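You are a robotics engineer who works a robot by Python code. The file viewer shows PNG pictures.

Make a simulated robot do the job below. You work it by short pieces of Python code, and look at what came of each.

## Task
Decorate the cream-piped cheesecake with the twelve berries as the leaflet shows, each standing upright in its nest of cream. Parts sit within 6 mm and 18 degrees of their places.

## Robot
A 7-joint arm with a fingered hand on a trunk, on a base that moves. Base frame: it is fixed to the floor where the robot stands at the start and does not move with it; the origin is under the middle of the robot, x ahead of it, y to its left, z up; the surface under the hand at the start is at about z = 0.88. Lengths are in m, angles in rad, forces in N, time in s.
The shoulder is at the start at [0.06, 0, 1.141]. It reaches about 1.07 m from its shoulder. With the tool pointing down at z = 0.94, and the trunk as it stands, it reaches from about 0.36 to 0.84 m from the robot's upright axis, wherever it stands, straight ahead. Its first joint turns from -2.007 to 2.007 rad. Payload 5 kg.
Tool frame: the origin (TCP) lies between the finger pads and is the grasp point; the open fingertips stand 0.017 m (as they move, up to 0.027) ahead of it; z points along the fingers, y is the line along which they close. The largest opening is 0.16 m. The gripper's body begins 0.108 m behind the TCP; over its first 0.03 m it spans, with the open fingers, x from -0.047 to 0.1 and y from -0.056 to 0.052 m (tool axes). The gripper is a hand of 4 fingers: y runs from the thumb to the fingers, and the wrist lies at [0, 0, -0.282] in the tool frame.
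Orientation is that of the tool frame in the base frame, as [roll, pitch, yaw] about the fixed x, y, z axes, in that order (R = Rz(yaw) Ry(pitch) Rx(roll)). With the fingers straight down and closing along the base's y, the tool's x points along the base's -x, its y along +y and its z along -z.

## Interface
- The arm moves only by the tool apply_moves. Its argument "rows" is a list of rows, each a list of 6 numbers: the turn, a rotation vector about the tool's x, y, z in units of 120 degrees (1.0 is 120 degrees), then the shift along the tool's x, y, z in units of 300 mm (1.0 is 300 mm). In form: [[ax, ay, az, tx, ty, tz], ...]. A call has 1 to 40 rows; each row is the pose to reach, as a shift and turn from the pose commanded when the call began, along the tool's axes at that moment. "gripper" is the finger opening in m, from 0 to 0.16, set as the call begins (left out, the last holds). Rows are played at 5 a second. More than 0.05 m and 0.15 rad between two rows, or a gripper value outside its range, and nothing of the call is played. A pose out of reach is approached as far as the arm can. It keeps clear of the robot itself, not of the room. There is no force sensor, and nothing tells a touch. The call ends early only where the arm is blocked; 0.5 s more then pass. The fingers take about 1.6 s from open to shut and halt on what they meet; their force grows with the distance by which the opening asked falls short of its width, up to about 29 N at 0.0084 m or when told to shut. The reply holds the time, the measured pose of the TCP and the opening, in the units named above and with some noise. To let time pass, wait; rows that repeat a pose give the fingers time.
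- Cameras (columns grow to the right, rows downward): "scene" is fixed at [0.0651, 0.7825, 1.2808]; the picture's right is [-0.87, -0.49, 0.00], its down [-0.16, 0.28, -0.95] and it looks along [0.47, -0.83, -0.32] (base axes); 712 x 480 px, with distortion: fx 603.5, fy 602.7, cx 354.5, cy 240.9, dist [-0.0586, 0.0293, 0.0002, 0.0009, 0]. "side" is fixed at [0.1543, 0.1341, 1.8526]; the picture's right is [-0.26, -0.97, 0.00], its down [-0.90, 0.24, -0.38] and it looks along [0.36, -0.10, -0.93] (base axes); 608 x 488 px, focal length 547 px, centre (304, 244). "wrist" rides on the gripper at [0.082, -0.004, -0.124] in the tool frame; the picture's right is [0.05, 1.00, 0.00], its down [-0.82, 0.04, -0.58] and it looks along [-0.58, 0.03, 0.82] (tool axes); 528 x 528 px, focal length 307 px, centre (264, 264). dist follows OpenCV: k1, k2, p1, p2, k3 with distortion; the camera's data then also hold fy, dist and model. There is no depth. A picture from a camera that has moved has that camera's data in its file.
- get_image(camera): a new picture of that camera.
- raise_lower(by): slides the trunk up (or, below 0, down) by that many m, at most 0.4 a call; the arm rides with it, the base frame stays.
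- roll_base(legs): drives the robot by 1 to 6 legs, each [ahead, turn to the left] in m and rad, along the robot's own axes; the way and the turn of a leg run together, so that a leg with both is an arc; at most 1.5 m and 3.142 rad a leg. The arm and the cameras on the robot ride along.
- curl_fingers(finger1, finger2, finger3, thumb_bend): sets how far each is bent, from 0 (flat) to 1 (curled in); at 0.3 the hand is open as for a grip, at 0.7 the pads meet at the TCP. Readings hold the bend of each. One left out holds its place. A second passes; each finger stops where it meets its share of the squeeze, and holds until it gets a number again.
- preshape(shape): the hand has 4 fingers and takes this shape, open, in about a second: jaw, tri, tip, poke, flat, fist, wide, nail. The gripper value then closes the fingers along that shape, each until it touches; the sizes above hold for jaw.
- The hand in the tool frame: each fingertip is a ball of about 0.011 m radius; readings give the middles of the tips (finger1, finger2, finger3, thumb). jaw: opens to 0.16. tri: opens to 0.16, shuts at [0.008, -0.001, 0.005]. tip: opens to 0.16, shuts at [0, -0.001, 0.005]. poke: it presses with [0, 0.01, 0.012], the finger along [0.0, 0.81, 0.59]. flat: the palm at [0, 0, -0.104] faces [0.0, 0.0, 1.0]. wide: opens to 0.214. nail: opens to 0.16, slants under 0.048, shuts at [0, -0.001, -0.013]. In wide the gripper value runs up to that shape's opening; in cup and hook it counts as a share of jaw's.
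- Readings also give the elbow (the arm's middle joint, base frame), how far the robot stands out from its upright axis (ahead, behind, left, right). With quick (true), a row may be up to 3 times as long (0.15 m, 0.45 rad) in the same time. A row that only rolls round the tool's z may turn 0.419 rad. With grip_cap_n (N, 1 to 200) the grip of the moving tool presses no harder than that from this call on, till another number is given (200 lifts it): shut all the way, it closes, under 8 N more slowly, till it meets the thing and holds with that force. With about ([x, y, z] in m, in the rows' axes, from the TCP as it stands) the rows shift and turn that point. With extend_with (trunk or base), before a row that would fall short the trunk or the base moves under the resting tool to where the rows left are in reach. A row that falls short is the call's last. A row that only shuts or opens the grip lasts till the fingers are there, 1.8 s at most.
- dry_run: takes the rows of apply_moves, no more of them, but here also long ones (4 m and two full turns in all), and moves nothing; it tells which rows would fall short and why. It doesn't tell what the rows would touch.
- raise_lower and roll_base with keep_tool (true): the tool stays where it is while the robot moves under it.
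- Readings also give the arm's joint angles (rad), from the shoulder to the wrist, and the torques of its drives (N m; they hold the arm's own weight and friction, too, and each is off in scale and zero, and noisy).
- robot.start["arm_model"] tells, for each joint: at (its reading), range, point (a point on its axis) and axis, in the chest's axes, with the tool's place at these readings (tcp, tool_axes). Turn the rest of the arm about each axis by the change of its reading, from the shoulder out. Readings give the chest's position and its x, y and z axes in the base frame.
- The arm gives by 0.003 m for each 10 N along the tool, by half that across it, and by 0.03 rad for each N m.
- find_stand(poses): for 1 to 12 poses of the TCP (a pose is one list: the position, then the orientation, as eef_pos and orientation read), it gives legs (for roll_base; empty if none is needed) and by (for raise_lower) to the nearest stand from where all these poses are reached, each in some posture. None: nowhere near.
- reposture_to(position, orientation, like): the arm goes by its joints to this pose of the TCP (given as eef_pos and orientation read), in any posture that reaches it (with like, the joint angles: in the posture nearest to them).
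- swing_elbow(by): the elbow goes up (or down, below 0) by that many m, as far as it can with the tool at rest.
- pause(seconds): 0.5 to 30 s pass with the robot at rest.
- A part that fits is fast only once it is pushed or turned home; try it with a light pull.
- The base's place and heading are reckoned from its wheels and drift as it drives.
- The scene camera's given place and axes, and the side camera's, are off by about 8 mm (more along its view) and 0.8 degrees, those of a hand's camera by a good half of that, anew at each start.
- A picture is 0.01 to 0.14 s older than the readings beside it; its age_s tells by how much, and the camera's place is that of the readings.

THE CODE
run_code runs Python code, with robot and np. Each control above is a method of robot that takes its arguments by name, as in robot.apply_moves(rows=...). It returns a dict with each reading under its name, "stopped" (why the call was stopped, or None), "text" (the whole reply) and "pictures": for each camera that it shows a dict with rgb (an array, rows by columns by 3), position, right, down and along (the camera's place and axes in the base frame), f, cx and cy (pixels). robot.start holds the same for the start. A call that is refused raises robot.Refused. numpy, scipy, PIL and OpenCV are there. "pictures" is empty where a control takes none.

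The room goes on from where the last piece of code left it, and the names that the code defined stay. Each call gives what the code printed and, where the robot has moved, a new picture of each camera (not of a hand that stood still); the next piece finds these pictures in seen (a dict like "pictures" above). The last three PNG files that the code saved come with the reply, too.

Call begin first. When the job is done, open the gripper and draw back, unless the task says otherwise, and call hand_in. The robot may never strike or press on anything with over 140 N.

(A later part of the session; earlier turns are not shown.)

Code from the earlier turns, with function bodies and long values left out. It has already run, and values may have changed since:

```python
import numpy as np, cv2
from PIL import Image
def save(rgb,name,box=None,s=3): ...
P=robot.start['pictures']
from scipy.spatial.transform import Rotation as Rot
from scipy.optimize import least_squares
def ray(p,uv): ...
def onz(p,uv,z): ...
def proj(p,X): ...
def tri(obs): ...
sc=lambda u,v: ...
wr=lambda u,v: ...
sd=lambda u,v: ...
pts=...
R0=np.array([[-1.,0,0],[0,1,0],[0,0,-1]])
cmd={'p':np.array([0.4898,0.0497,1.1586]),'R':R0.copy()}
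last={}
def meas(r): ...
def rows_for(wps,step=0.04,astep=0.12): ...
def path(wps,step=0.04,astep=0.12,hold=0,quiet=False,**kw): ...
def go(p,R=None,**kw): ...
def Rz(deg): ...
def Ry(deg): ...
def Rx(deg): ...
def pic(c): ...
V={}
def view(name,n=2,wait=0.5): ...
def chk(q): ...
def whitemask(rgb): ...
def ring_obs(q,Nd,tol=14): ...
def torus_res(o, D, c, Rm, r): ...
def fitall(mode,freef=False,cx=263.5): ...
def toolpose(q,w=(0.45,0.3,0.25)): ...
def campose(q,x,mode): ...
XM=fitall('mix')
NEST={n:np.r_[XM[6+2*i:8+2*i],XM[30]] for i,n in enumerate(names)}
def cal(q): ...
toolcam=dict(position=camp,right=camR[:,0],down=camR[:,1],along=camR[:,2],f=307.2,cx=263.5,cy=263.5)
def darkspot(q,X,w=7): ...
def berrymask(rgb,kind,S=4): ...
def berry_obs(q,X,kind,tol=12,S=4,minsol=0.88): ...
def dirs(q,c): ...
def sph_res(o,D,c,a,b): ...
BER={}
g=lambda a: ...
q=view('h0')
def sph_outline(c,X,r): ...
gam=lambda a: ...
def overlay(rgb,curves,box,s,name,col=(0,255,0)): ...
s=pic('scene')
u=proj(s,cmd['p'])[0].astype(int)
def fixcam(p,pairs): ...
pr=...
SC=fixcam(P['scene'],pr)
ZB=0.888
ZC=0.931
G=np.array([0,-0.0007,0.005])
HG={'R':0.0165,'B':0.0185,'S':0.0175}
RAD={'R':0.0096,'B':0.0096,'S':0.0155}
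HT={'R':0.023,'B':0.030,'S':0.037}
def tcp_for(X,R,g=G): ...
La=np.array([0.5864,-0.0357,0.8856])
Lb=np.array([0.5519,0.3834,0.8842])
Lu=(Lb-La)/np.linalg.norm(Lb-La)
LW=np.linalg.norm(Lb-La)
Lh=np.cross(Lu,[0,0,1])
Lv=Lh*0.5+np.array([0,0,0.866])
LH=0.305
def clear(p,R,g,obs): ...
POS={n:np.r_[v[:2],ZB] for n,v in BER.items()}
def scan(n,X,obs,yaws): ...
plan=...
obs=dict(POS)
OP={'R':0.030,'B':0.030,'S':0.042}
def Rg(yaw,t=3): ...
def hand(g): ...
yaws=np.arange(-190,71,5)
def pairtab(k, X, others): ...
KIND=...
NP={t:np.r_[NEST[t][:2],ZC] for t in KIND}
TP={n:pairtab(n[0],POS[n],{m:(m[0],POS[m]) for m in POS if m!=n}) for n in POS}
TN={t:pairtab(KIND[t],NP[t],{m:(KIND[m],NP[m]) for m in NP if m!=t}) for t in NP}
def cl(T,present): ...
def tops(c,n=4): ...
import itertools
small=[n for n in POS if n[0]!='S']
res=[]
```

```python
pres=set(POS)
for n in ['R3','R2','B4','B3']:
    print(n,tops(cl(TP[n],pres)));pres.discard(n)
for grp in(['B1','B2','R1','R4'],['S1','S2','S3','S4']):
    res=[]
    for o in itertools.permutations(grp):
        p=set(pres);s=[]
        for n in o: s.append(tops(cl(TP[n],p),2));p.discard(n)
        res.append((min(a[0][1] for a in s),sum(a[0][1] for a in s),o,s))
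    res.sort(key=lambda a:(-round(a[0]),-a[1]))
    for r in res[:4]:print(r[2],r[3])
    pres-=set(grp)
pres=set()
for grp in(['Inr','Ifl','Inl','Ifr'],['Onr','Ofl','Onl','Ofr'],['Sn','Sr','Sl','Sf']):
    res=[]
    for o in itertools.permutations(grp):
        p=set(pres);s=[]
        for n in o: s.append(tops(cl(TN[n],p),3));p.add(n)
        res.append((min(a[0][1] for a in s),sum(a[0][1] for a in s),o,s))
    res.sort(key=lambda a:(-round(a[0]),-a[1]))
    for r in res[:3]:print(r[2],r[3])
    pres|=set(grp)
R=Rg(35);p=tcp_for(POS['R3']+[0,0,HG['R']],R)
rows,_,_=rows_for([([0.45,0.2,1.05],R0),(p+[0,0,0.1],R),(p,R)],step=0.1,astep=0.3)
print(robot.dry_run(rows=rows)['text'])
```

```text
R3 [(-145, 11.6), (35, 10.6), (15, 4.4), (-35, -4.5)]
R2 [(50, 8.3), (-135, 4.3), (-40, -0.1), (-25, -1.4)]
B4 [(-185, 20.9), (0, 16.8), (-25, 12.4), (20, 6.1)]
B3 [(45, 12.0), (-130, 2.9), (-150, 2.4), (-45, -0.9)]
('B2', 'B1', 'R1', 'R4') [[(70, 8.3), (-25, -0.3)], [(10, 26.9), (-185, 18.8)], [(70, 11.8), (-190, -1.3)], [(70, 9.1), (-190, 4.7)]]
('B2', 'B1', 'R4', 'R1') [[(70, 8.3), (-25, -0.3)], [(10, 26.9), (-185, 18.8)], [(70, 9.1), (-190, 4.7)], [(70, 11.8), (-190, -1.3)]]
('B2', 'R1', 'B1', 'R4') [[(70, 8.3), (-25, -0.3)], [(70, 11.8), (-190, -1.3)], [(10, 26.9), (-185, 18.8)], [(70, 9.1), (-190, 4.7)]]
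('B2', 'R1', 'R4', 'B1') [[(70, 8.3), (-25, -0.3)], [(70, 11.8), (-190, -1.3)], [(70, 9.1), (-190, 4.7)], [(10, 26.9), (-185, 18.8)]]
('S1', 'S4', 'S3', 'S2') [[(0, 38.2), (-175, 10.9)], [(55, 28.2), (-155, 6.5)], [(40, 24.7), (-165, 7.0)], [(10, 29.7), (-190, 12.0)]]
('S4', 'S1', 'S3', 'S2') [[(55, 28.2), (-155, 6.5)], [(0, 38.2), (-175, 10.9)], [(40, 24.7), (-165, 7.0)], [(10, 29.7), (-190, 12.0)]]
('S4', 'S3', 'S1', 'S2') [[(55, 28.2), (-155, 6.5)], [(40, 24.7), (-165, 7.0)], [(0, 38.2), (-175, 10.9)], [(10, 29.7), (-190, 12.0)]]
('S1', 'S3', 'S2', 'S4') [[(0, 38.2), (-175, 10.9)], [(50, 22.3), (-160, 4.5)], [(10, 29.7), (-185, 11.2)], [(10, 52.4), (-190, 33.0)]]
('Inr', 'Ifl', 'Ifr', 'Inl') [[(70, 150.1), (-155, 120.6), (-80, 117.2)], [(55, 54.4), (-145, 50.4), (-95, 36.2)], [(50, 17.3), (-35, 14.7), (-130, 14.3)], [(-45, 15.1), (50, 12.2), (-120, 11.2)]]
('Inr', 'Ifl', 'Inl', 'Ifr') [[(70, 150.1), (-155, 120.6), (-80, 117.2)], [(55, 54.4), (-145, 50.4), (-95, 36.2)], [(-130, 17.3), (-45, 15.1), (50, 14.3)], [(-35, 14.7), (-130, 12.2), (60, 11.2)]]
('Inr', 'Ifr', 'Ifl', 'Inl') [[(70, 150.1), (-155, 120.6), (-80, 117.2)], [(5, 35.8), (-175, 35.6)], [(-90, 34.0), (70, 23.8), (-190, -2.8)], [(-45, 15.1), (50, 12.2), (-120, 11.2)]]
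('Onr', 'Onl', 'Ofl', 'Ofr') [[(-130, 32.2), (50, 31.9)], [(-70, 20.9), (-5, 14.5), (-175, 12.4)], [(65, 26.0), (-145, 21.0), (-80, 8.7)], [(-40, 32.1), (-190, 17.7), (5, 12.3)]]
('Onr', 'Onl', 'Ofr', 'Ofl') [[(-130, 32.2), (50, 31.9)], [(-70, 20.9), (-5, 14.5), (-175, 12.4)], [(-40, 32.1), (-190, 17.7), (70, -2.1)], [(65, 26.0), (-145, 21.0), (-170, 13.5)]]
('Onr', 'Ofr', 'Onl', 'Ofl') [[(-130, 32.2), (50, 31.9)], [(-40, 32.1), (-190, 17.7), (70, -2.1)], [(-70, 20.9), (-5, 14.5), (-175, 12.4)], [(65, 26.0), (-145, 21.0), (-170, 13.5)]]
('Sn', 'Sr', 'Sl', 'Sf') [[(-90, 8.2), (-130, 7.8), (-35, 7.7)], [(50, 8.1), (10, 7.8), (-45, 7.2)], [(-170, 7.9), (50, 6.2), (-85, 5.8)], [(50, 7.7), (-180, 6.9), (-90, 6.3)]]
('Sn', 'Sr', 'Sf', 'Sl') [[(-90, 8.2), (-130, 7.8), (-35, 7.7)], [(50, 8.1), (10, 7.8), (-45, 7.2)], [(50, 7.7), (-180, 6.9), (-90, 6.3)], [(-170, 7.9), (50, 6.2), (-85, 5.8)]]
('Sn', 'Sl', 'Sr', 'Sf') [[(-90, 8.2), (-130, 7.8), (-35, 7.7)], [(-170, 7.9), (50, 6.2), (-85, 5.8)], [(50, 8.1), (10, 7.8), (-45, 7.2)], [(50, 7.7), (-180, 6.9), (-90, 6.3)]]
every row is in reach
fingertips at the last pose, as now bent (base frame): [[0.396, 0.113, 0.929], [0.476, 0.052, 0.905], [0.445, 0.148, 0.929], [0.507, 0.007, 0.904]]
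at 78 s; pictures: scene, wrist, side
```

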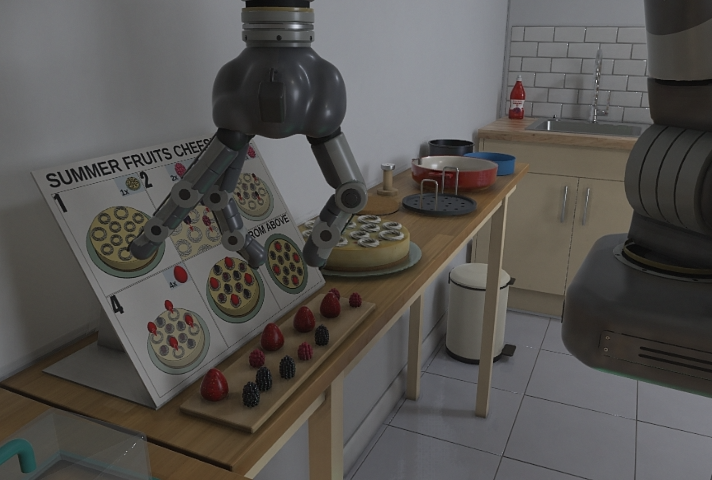

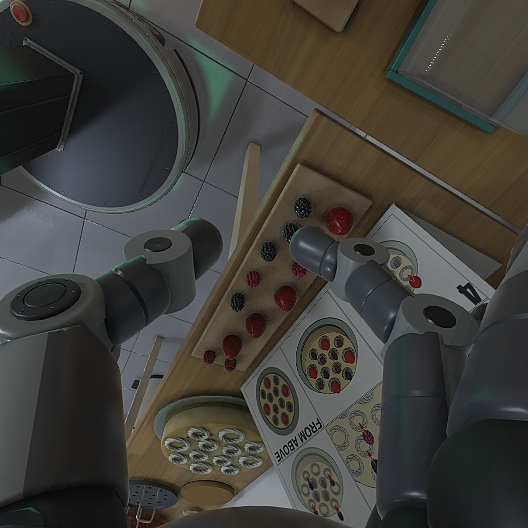

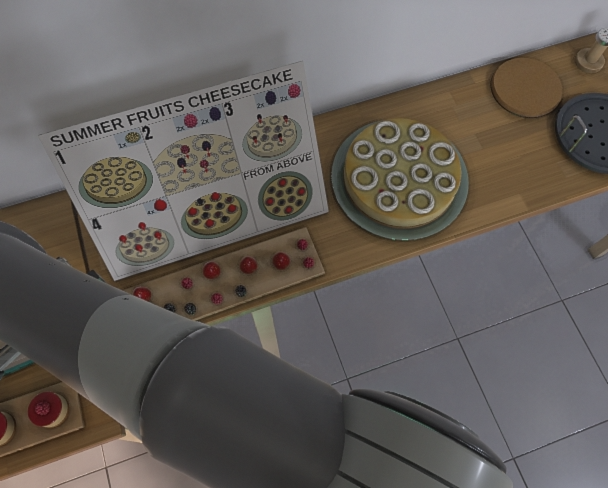

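```python
SH={'R':(0.0096,0.0121,0.010),'B':(0.0096,0.0166,0.013),'S':(0.0151,0.018,0.0135)}
def fitberry(q,k,X,freez=False,excl=True):
    # X: base point guess (world); returns base point (world) and contour
    c=cal(q);a,b,h=SH[k];C=np.array(X)+[0,0,h]
    m=berrymask(q['rgb'],k)
    out=sph_outline(c,C,max(a,b)+0.004)
    roi=np.zeros_like(m);cv2.fillPoly(roi,[((out+0.5)*4).astype(np.int32)],1)
    if k=='B':
        F=cv2.GaussianBlur(cv2.resize(q['rgb'].astype(np.float32),None,fx=4,fy=4,interpolation=cv2.INTER_CUBIC),(0,0),1.5)
    cs,_=cv2.findContours(m*roi,cv2.RETR_EXTERNAL,cv2.CHAIN_APPROX_NONE)
    ct=max(cs,key=cv2.contourArea)[:,0,:]
    er=cv2.erode(roi,np.ones((5,5),np.uint8));ct=ct[er[ct[:,1],ct[:,0]]>0]
    ct=(ct[::4]+0.5)/4-0.5
    if excl:
        for i,r in((1,0.0105),(3,0.0135)):
            for off in ([0,0,0],[0,0.007,-0.006] if i==1 else [0,-0.003,-0.007],[0,0.014,-0.012] if i==1 else [0,-0.006,-0.014]):
                o=sph_outline(toolcam,q['tips'][i]+off,r+0.001).astype(np.float32)
                ct=ct[[cv2.pointPolygonTest(o,(float(u),float(v)),False)<0 for u,v in ct]]
    D=dirs(c,ct)
    s=least_squares(lambda x:sph_res(c['position'],D,np.r_[x,C[2]],a,b)*1000,C[:2],loss='cauchy',f_scale=0.7,x_scale=0.001)
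    return np.r_[s.x,X[2]],ct,s.fun.std()
def pinch(q):
    p,R=toolpose(q);t=q['tips'];g=(t[1]-[0,0.0098,0]+t[3]+[0,0.0127,0])/2;g[0]=0
    return p+R@g,R
def show(q,curves,name,box=(164,150,364,330),s=5):
    overlay(q['rgb'],curves,box,s,name)
def scene_zoom(X,name,w=60,s=7,n=2):
    rgb=np.mean([pic('scene')['rgb'] for i in range(n)],0).astype(np.uint8);u=proj(SC,X)[0].astype(int)
    save(gam(rgb),name,(u[0]-w,u[1]-int(w*.8),u[0]+w,u[1]+int(w*.6)),s)
def gpose(X,k,yaw,dz=0):
    R=Rg(yaw);return tcp_for(np.array(X)+[0,0,HG[k]+dz],R),R
n='R3';k='R';yaw=35
go([0.45,0.2,1.05],R0,gripper=OP[k])
go(*gpose(POS[n],k,yaw,0.08))
go(*gpose(POS[n],k,yaw,0.025),step=0.02)
q=view('t');X,ct,e=fitberry(q,k,POS[n]);g,R=pinch(q)
print(X,POS[n],e,'berry-pinch (tool)',R.T@(X+[0,0,HG[k]+0.025]-g)*1000);print(last['s']['text'])
show(q,[ct],'w.png');scene_zoom(POS[n]+[0,0,0.02],'s.png')
```

```text
t 80.2 at [0.4501 0.2006 1.0505] err mm [0.1 0.6 0.5] ang 0.002 gap 0.0302
t 81.8 at [0.4902 0.0304 0.9904] err mm [-0.3 -0.1  0.9] ang 0.006 gap 0.0301
t 82.8 at [0.4899 0.0305 0.9341] err mm [-0.6 -0.  -0.4] ang 0.003 gap 0.0301
[0.491  0.0305 0.888 ] [0.4908 0.0302 0.888 ] 0.30335799933154456 berry-pinch (tool) [-0.3085 -0.6234 -0.494 ]
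t: 83.8
eef_pos: [0.4903, 0.0306, 0.9339]
orientation: [3.092, 0.001, -2.532]
finger_gap: 0.0301
shape: tip
bend: [0.01, 0.63, 0.01, 0.62]
fingertips: [[0.0299, 0.1251, -0.0144], [0.0003, 0.0254, 0.0067], [-0.0301, 0.125, -0.0153], [-0.0008, -0.0281, 0.0042]]
joint angles: [-0.267, 0.333, -0.251, 2.135, -0.03, 0.838, -2.517]
joint torques: [1.09, -17.97, -1.01, -7.67, 0.21, 0.26, -0.09]
elbow: [0.2217, 0.0344, 1.4957]
trunk travel left (down, up): [-0.75, 0.24]
robot x, y, heading: [-0.0002, -0.0008, -0.004]
stands out: [0.558, 0.302, 0.345, 0.345]
chest position: [-0.0003, 0.0009, 1.1416]
chest axes: [[1.0, 0.0, -0.0001], [0.0, 1.0, -0.0001], [0.0001, 0.0001, 1.0]]
at 84 s; pictures: scene, wrist, side, w.png, s.png
```

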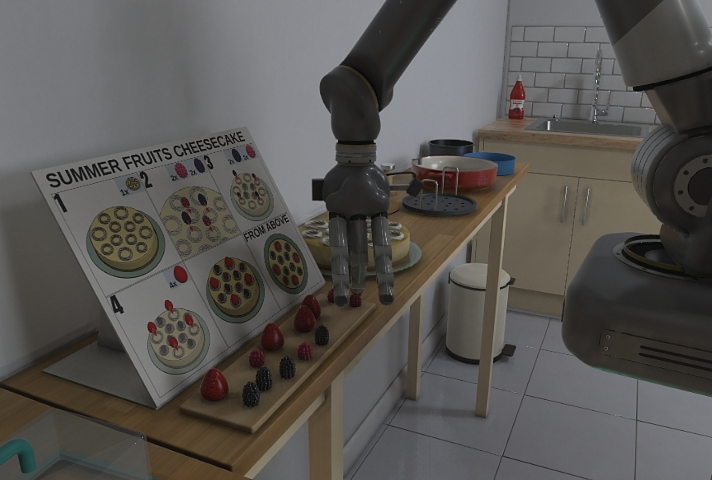

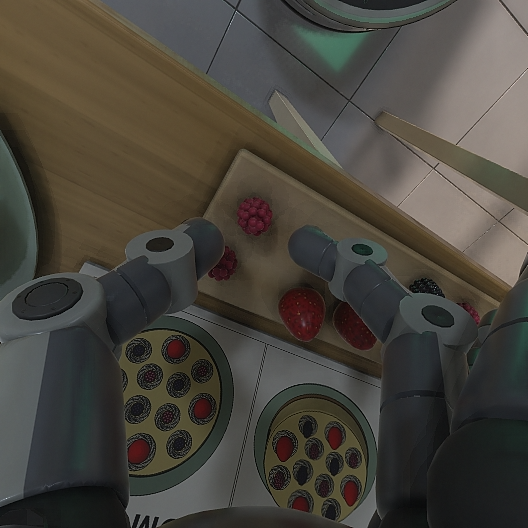

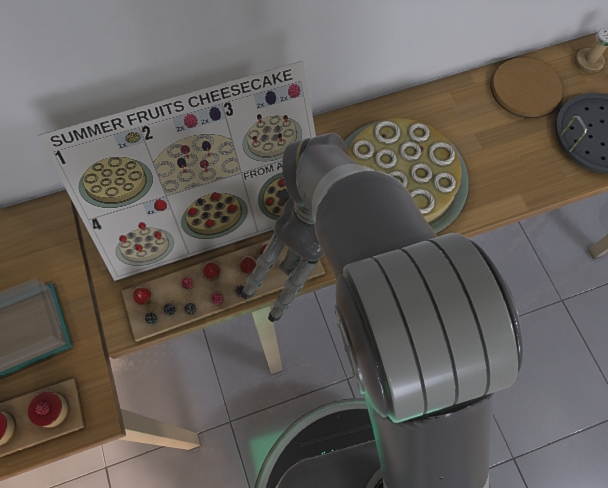

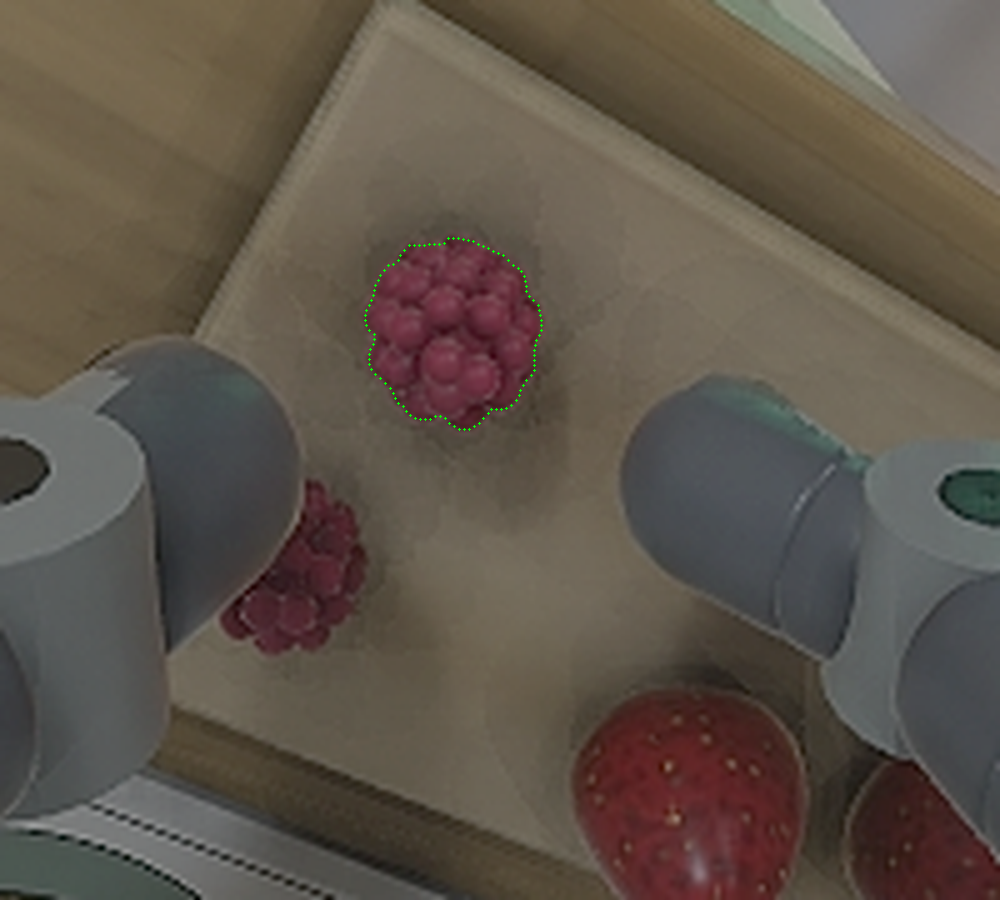

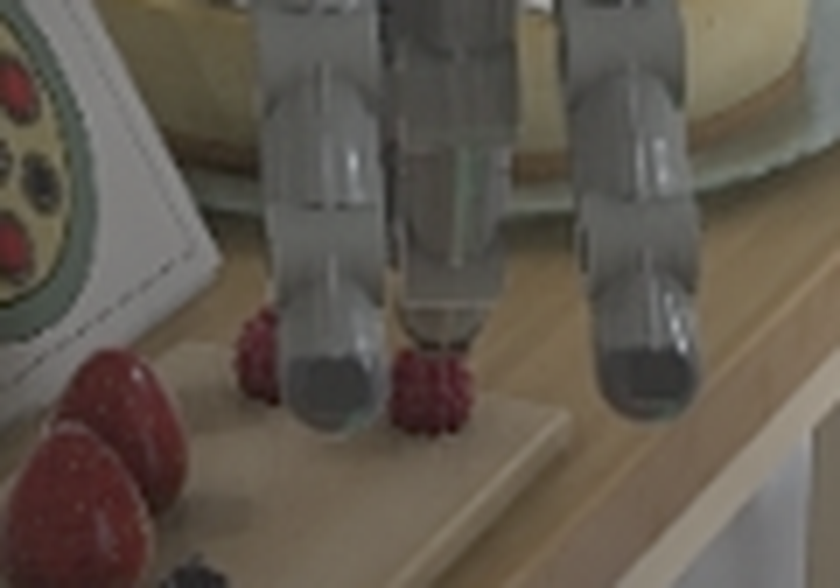

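```python
POS[n]=X
go(*gpose(POS[n],k,yaw,0),step=0.008)
q=view('t');X,ct,e=fitberry(q,k,POS[n]);g,R=pinch(q)
d=X+[0,0,HG[k]]-g
print(X,e,'berry-pinch (tool)',R.T@d*1000)
im0=overlay(q['rgb'],[ct],(194,190,334,300),6,None)
if np.linalg.norm(d)<0.0015:
    r=go(cmd['p'],gripper=0.0,grip_cap_n=2);print(r['text'])
    q=view('t2');print(q['gap'],q['tips'])
    X2,ct,e=fitberry(q,k,POS[n]);g,R=pinch(q);print(X2,e,'berry-pinch (tool)',R.T@(X2+[0,0,HG[k]]-g)*1000)
    im0=np.vstack([im0,overlay(q['rgb'],[ct],(194,190,334,300),6,None)])
Image.fromarray(im0).save('w.png')
```

```text
t 85.0 at [0.4902 0.0304 0.9093] err mm [-0.6 -0.5 -0.2] ang 0.003 gap 0.0301
[0.4905 0.0304 0.888 ] 0.3123702116635759 berry-pinch (tool) [ 0.2411 -0.5169 -0.4093]
t 87.3 at [0.4901 0.0304 0.909 ] err mm [-0.7 -0.5 -0.5] ang 0.003 gap 0.0181
t: 87.3
eef_pos: [0.4901, 0.0304, 0.909]
orientation: [3.092, 0.001, -2.532]
finger_gap: 0.0181
shape: tip
bend: [0.05, 0.66, 0.05, 0.65]
fingertips: [[0.0299, 0.1213, -0.0105], [0.0001, 0.0179, 0.0065], [-0.0301, 0.121, -0.0111], [0.0006, -0.0219, 0.0036]]
joint angles: [-0.25, 0.386, -0.234, 2.145, 0.012, 0.768, -2.519]
joint torques: [1.55, -18.35, -0.59, -7.38, 0.27, 0.3, -0.09]
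elbow: [0.2374, 0.0366, 1.4879]
joints allow a turn about the tool's z of: [6.283, -1.222]
trunk travel left (down, up): [-0.75, 0.24]
robot x, y, heading: [-0.0002, -0.0008, -0.004]
stands out: [0.558, 0.302, 0.345, 0.345]
chest position: [-0.0003, 0.0009, 1.1416]
chest axes: [[1.0, 0.0, 0.0], [0.0, 1.0, -0.0001], [0.0, 0.0001, 1.0]]
0.0183 [[ 0.0305  0.1167 -0.0081]
 [ 0.0001  0.0179  0.0065]
 [-0.03    0.1172 -0.008 ]
 [ 0.0006 -0.0219  0.0036]]
[0.4907 0.0302 0.888 ] 0.31293631058418964 berry-pinch (tool) [ 0.0849 -0.1116 -0.1644]
at 88 s; pictures: scene, wrist, side, w.png
```

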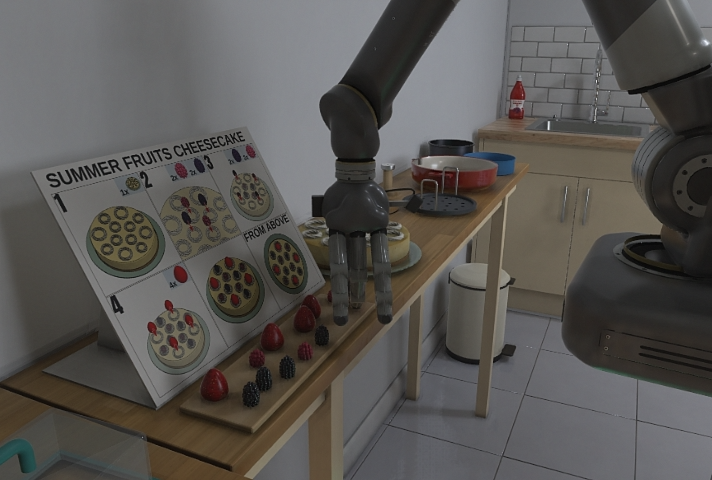

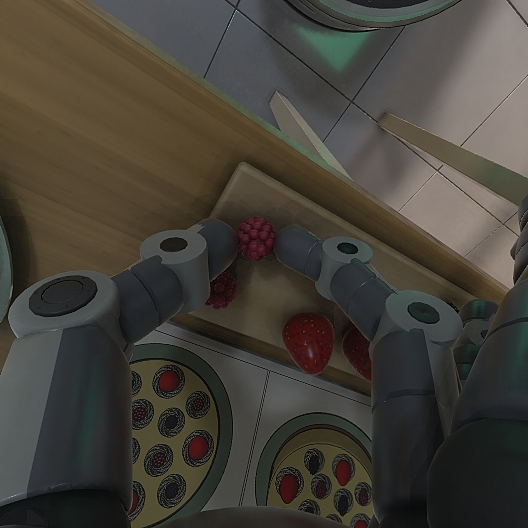

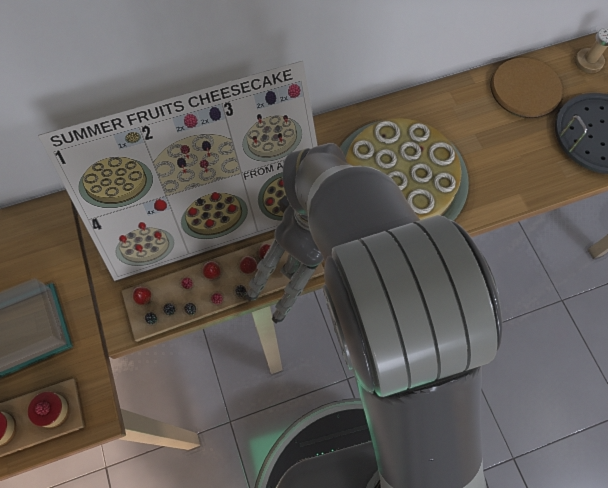

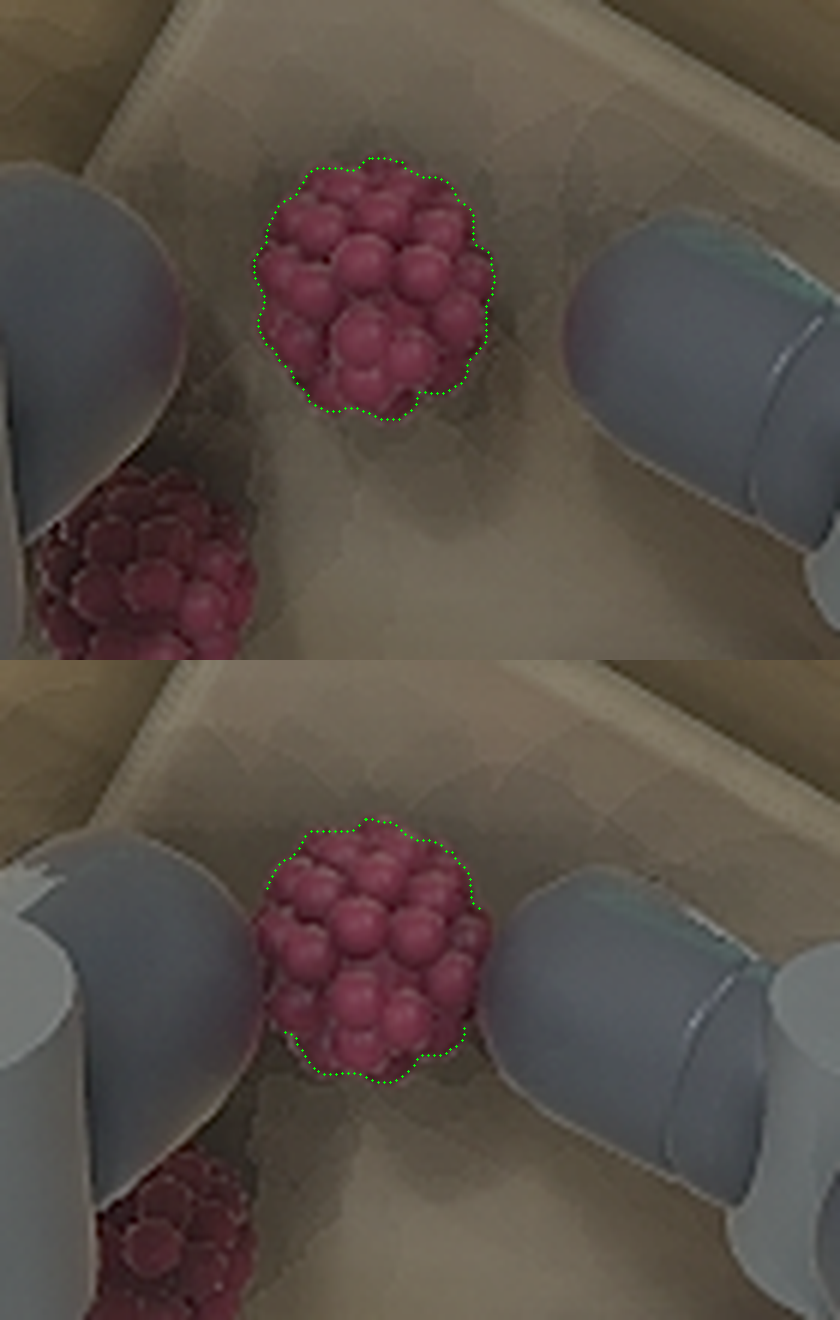

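```python
qg=V['t2'];pg,Rgr=toolpose(qg);held=Rgr.T@(X2-pg);print('base in tool',held)
go(*gpose(POS[n],k,yaw,0.03),step=0.006)
q=view('t3');print(q['gap'],q['tips'],last['s']['bend'])
p,R=toolpose(q);X3,ct,e=fitberry(q,k,p+R@held);print('shift',R.T@(X3-p)-held,e)
q2=view('t4',wait=2);print(q2['gap'],q2['tips'],last['s']['bend'])
Image.fromarray(np.vstack([overlay(q['rgb'],[ct],(194,190,334,300),6,None),overlay(q2['rgb'],[ct],(194,190,334,300),6,None)])).save('w.png')
scene_zoom(p,'s.png')
```

```text
base in tool [ 0.0001 -0.0015  0.0214]
t 89.7 at [0.4917 0.0309 0.9393] err mm [ 0.9  0.  -0.2] ang 0.003 gap 0.0183
0.0183 [[ 0.0305  0.1167 -0.0081]
 [ 0.0001  0.0179  0.0065]
 [-0.03    0.1172 -0.008 ]
 [ 0.0006 -0.0219  0.0036]] [0.09, 0.66, 0.09, 0.65]
shift [0. 0. 0.] 0.33199460448886203
0.0183 [[ 0.0305  0.1167 -0.0081]
 [ 0.0001  0.0179  0.0065]
 [-0.03    0.1172 -0.008 ]
 [ 0.0006 -0.0219  0.0036]] [0.09, 0.66, 0.09, 0.65]
at 93 s; pictures: scene, wrist, side, w.png, s.png
```

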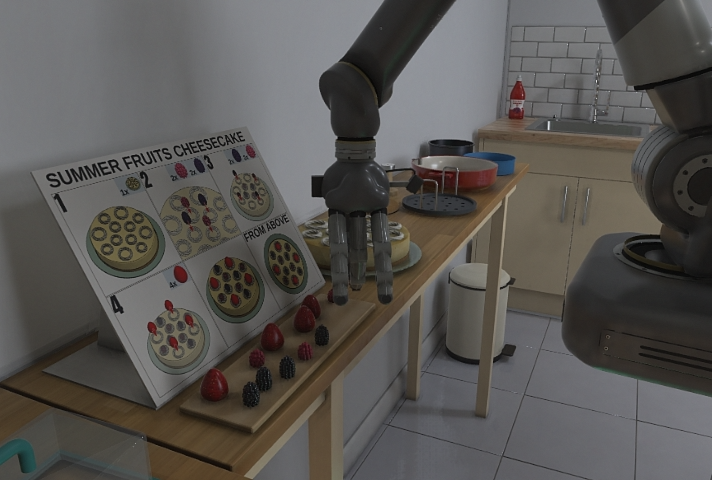

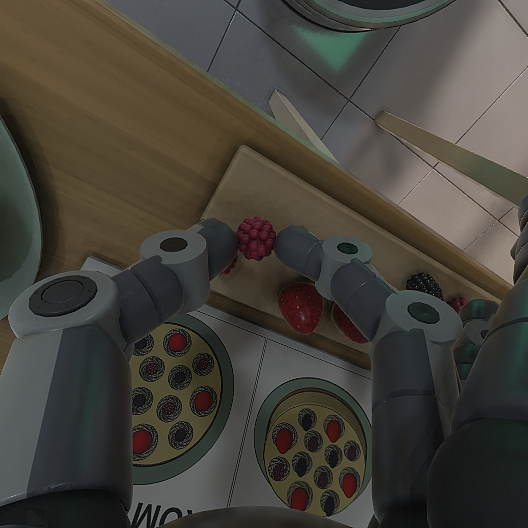

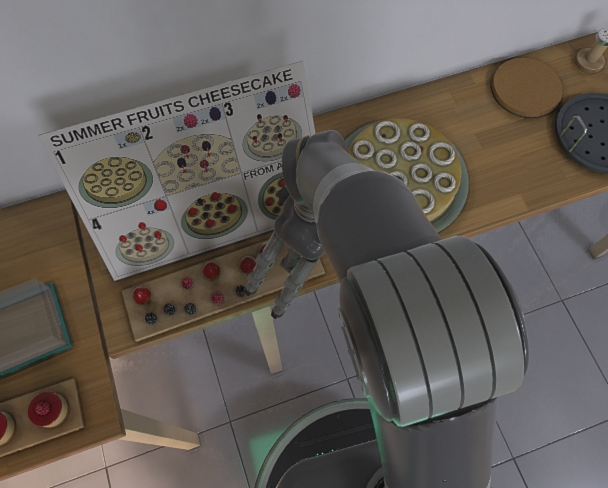

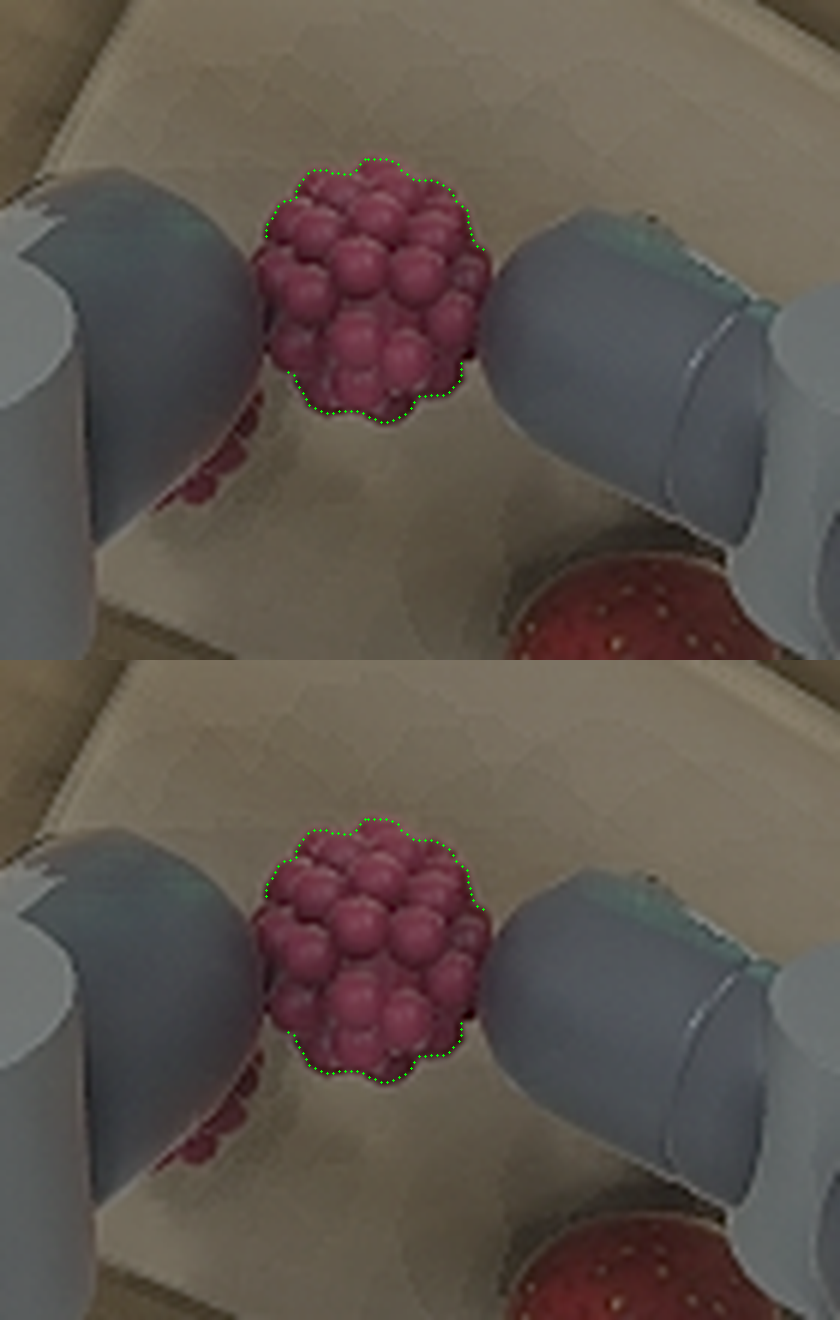

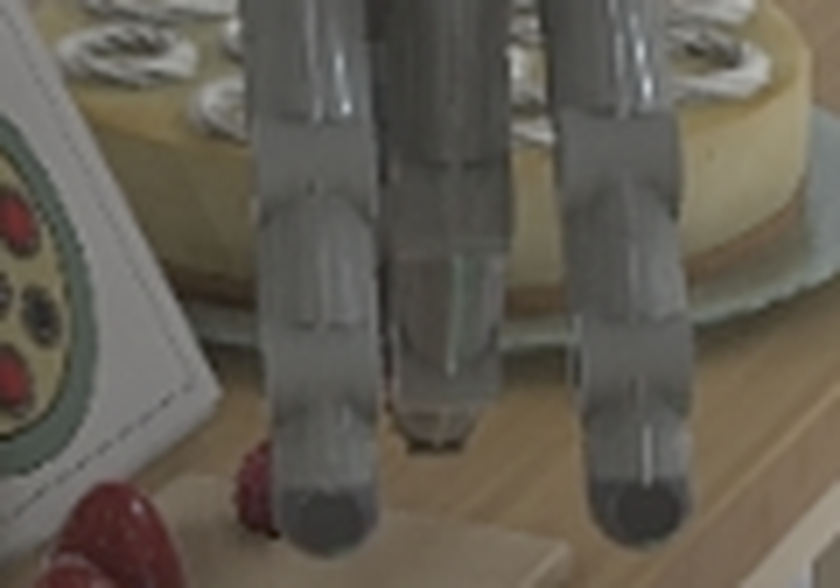

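```python
_hand=hand
def hand(g):
    S=[_hand(g)]
    for sx in(-.03,.03):
        a=np.array((sx,.117,-.008,.011));b=np.array((sx,.103,-.028,.014));S.append([a+(b-a)*s for s in np.linspace(0,1,4)])
    return np.vstack(S)
def clear(p,R,g,obs):
    S=hand(g);C=p+S[:,:3]@R.T;r=S[:,3];best=(1,None)
    for n,Y in obs.items():
        kk=n[0];rr=RAD[kk]
        cs=[(0.011,0.0155),(0.018,0.013),(0.024,0.0105),(0.030,0.007)] if kk=='S' else [(0.010,rr),(HT[kk]-rr,rr)]
        d=min((np.linalg.norm(C-Y-[0,0,h],axis=1)-r-a).min() for h,a in cs)
        if d<best[0]:best=(d,n)
    W=C-La;Q=La+np.outer(np.clip(W@Lu,0,LW),Lu)+np.outer(np.clip(W@Lv,0,LH),Lv)
    d=(np.linalg.norm(C-Q,axis=1)-r).min()-0.005
    if d<best[0]:best=(d,'leaf')
    d=(0.82-C[:,0]-r).min()
    if d<best[0]:best=(d,'wall')
    return best
def pathclear(wps,g,skip=()):
    pa,Ra=cmd['p'],cmd['R'];best=(1,None);obs={m:v for m,v in POS.items() if m not in skip}
    for w in wps:
        pb,Rb=np.array(w[0]),w[1];rv=Rot.from_matrix(Ra.T@Rb).as_rotvec()
        for s in np.linspace(0,1,25):
            c=clear(pa+(pb-pa)*s,Ra@Rot.from_rotvec(rv*s).as_matrix(),g,obs)
            if c[0]<best[0]:best=c
        pa,Ra=pb,Rb
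    return best
def safe(wps,g,skip=(),need=0.004,**kw):
    c=pathclear(wps,g,skip)
    print('path clearance %.1f mm'%(c[0]*1000),c[1])
    assert c[0]>need
    return path(wps,**kw)
ZT=1.015
def nest_fit(q,skip=()):
    # shift of the nest pattern as seen from this view (from rings seen whole)
    c=cal(q);ob=ring_obs(dict(c),NEST,tol=6);ob={m:v for m,v in ob.items() if m not in skip}
    if len(ob)<2: return np.zeros(2),0,0
    def res(x): return np.concatenate([torus_res(c['position'],dirs(c,v),NEST[m]+[x[0],x[1],0],XM[31] if m[0]=='S' else XM[32],XM[33]) for m,v in ob.items()])*1000
    s=least_squares(res,np.zeros(2),loss='soft_l1',f_scale=0.5,x_scale=0.001);return s.x,len(ob),s.fun.std()
def ppose(X,yaw,dz=0):
    R=Rg(yaw);return np.array(X)+[0,0,dz]-R@held,R
def ringpts(q,t,d=(0,0)):
    a=np.linspace(0,2*np.pi,70);Rm=XM[31] if t[0]=='S' else XM[32]
    return proj(cal(q),NEST[t]+[d[0],d[1],0]+Rm*np.c_[np.cos(a),np.sin(a),0*a])
t='Inr';yp=-60
pe,Re=ppose(NP[t],yp,0.02)
safe([([*cmd['p'][:2],ZT],cmd['R'],0.02),([0.52,-0.15,ZT],Rg(0)),([*pe[:2],ZT],Re),(pe,Re,0.015)],0.02,skip=[n],step=0.03)
q=view('t');p,R=toolpose(q);X3,ct,e=fitberry(q,k,p+R@held);print('shift',R.T@(X3-p)-held,e)
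d,m,e=nest_fit(q);print('nest shift',d,m,e,'base-nest',(X3-NP[t]-[*d,0])*1000)
show(q,[ct,ringpts(q,t,d)],'w.png');scene_zoom(p,'s.png')
```

```text
path clearance 23.3 mm R4
t 98.3 at [ 0.6002 -0.2189  0.9723] err mm [ 0.6  0.5 -0.1] ang 0.005 gap 0.0183
shift [-0.0001 -0.0001 -0.    ] 0.5242950419111624
nest shift [0.0004 0.0007] 4 0.2922784166744132 base-nest [-0.2163 -0.9909 20.0977]
at 99 s; pictures: scene, wrist, side, w.png, s.png
```

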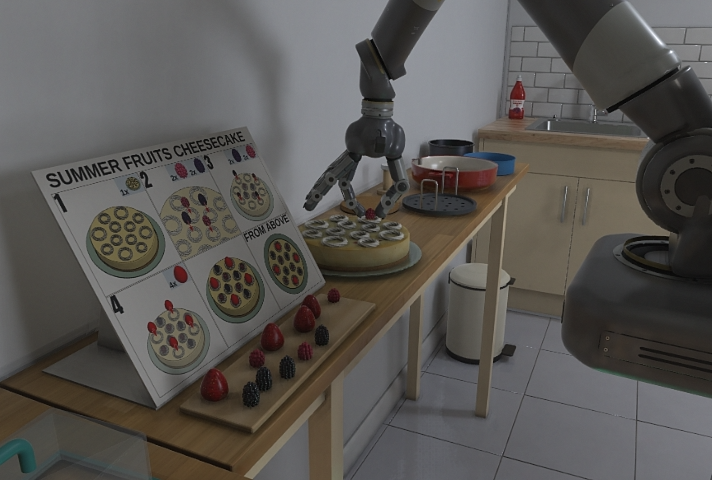

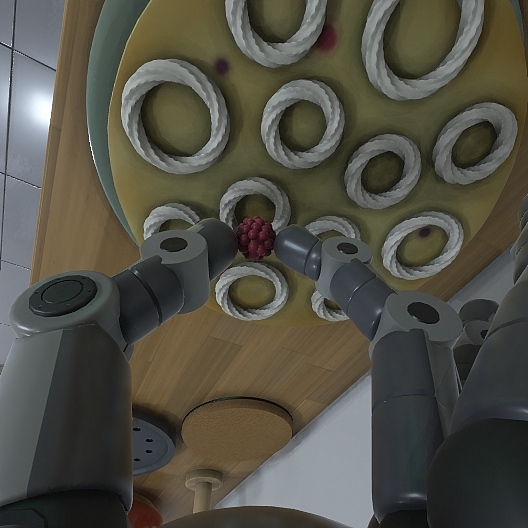

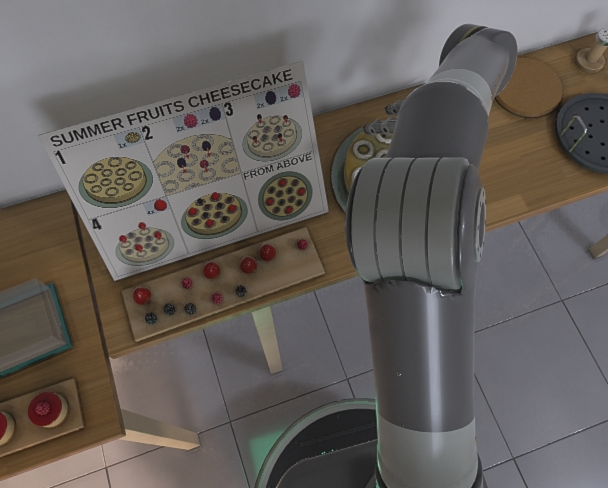

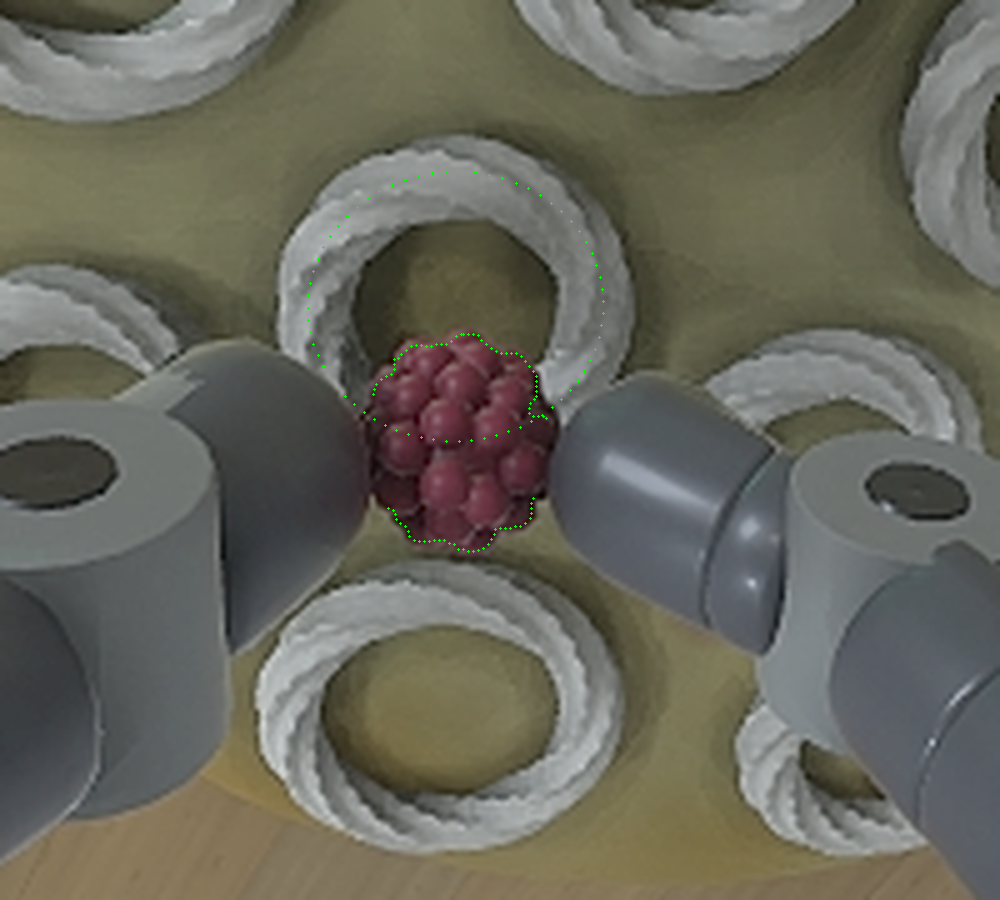

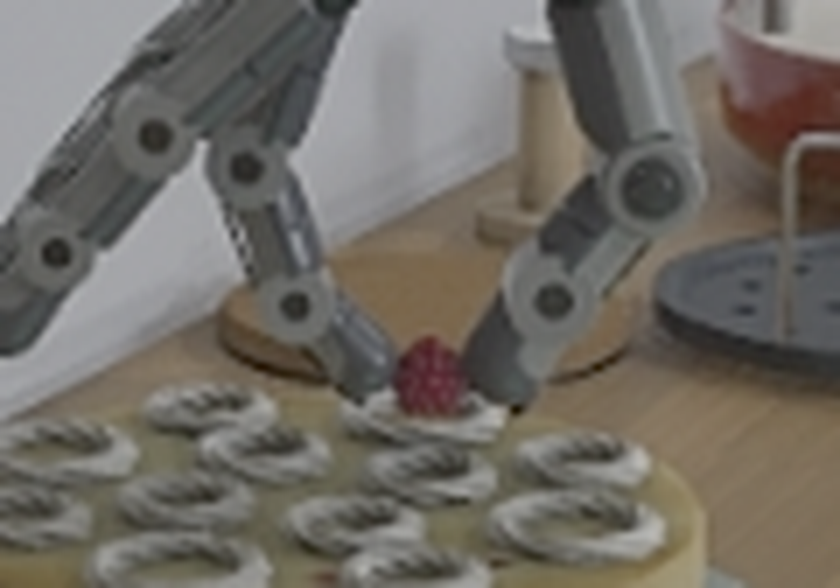

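```python
corr=-(X3-NP[t]-[*d,0]);corr[2]=0;corr*=0.7
ims=[]
for dz in(0.008,0.004,0.0025):
    go(*ppose(NP[t]+corr,yp,dz),step=0.005,quiet=True)
    q=view('t');p,R=toolpose(q);X3,ct,e=fitberry(q,k,p+R@held)
    d,m,e=nest_fit(q)
    print(dz,'shift',(R.T@(X3-p)-held)*1000,'base-nest',(X3-NP[t]-[*d,0])*1000,m,'err',(q['tp']-q['cp'])*1000,q['gap'],q['tips'][[1,3]].ravel(),last['s']['joint torques'])
    ims.append(overlay(q['rgb'],[],(194,185,334,285),5,None))
Image.fromarray(np.vstack(ims)).save('w.png');scene_zoom(p,'s.png',40,10,4)
```

```text
0.008 shift [-0.1601 -0.0573 -0.0022] base-nest [ 0.0251 -0.2167  8.6275] 3 err [0.2571 1.0855 0.4865] 0.0183 [ 0.0001  0.0179  0.0065  0.0006 -0.0219  0.0036] [1.48, -24.29, -4.8, -8.93, 0.3, 0.08, -0.07]
0.004 shift [-0.4248 -0.259  -0.0119] base-nest [-0.0411 -0.0006  4.0602] 3 err [-0.9429 -0.4145  0.2865] 0.0183 [ 0.0001  0.0179  0.0065  0.0006 -0.0219  0.0036] [1.04, -24.2, -4.46, -8.7, 0.29, 0.06, -0.05]
0.0025 shift [-0.451  -0.1819 -0.0077] base-nest [ 0.3912 -0.0342  2.0743] 3 err [ 0.1571 -0.1145 -0.8135] 0.0183 [ 0.0001  0.0179  0.0065  0.0006 -0.0219  0.0036] [1.33, -23.99, -4.76, -8.67, 0.35, 0.08, -0.06]
at 104 s; pictures: scene, wrist, side, w.png, s.png
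```

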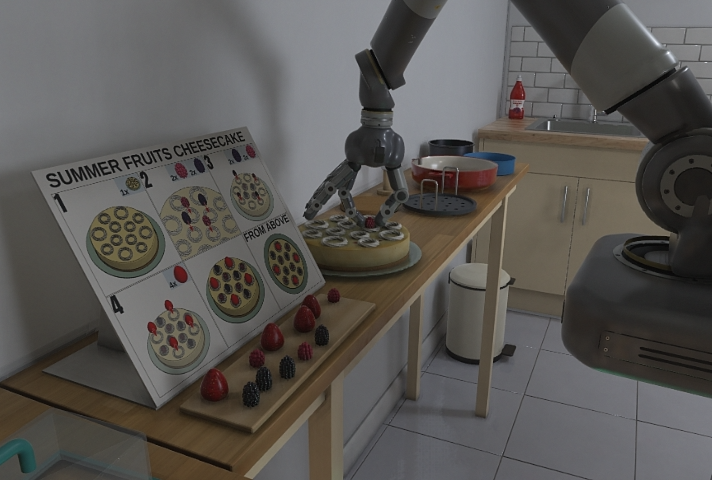

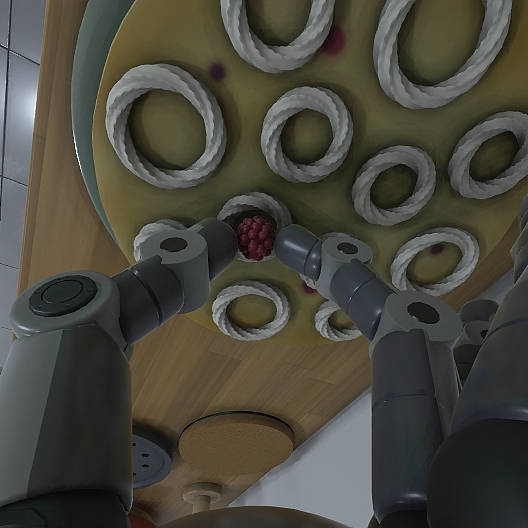

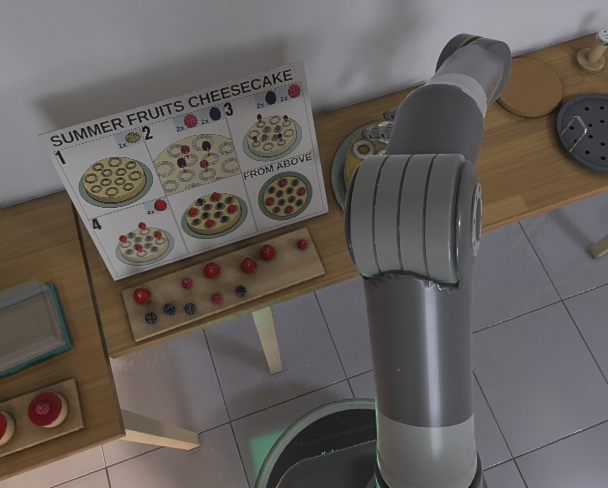

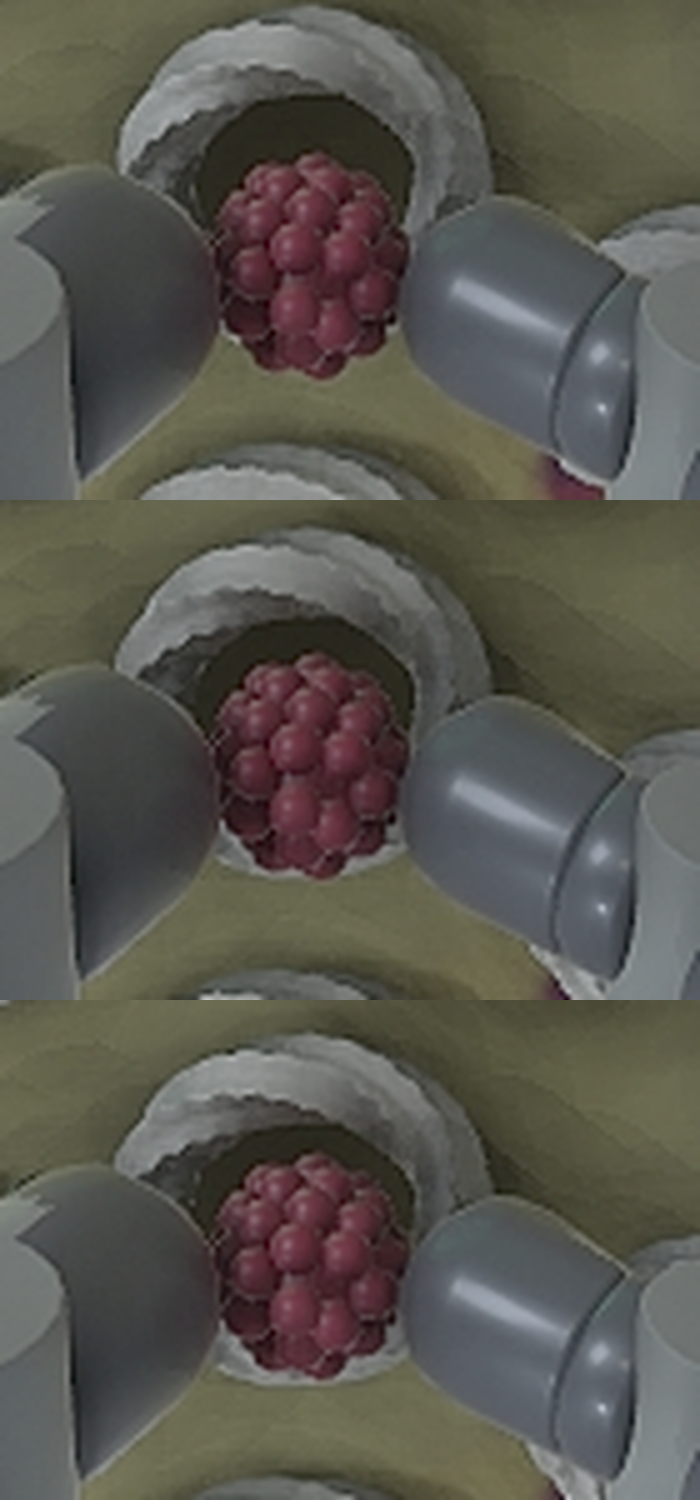

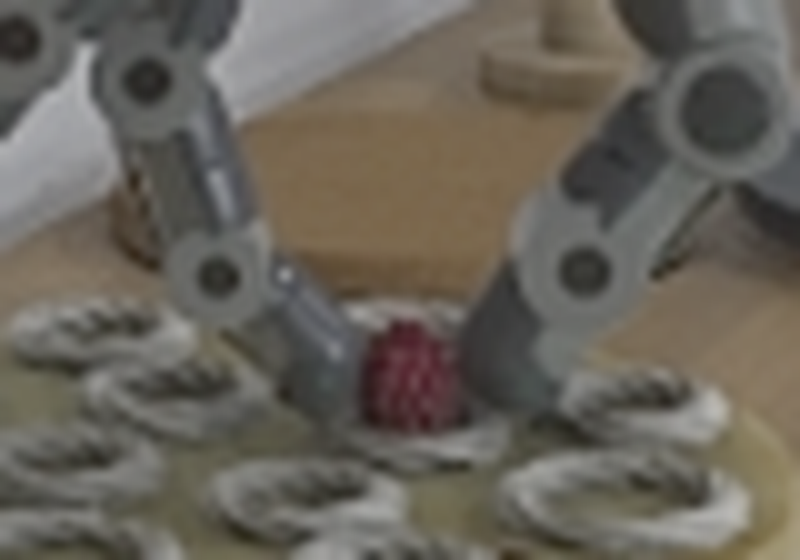

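```python
ims=[]
def stat(tag):
    q=view('t');p,R=toolpose(q);X3,ct,e=fitberry(q,k,p+R@held)
    d,m,e=nest_fit(q)
    print(tag,'shift',(R.T@(X3-p)-held)*1000,'base-nest',(X3-NP[t]-[*d,0])*1000,m,'err',(q['tp']-q['cp'])*1000,q['gap'],q['tips'][[1,3]].ravel(),last['s']['joint torques'][1:4])
    ims.append(overlay(q['rgb'],[],(194,185,334,285),5,None));return q
go(*ppose(NP[t]+corr,yp,0.0015),quiet=True);stat('low')
go(cmd['p'],gripper=0.024,hold=2,quiet=True);stat('open')
Image.fromarray(np.vstack(ims)).save('w.png');scene_zoom(cmd['p'],'s.png',40,10,4)
```

```text
low shift [-0.4893 -0.2687 -0.0125] base-nest [ 0.3811 -0.0772  1.2718] 3 err [-0.8429 -0.7145 -0.4135] 0.0183 [ 0.0001  0.0179  0.0065  0.0006 -0.0219  0.0036] [-24.02, -5.1, -8.47]
open shift [ 1.3176 -0.1854 -0.0131] base-nest [-0.2951  1.8444  1.1967] 3 err [-0.7429 -0.4145 -0.5135] 0.0235 [ 0.0005  0.021   0.0065 -0.0001 -0.0239  0.0041] [-24.07, -5.42, -8.36]
at 108 s; pictures: scene, wrist, side, w.png, s.png
```

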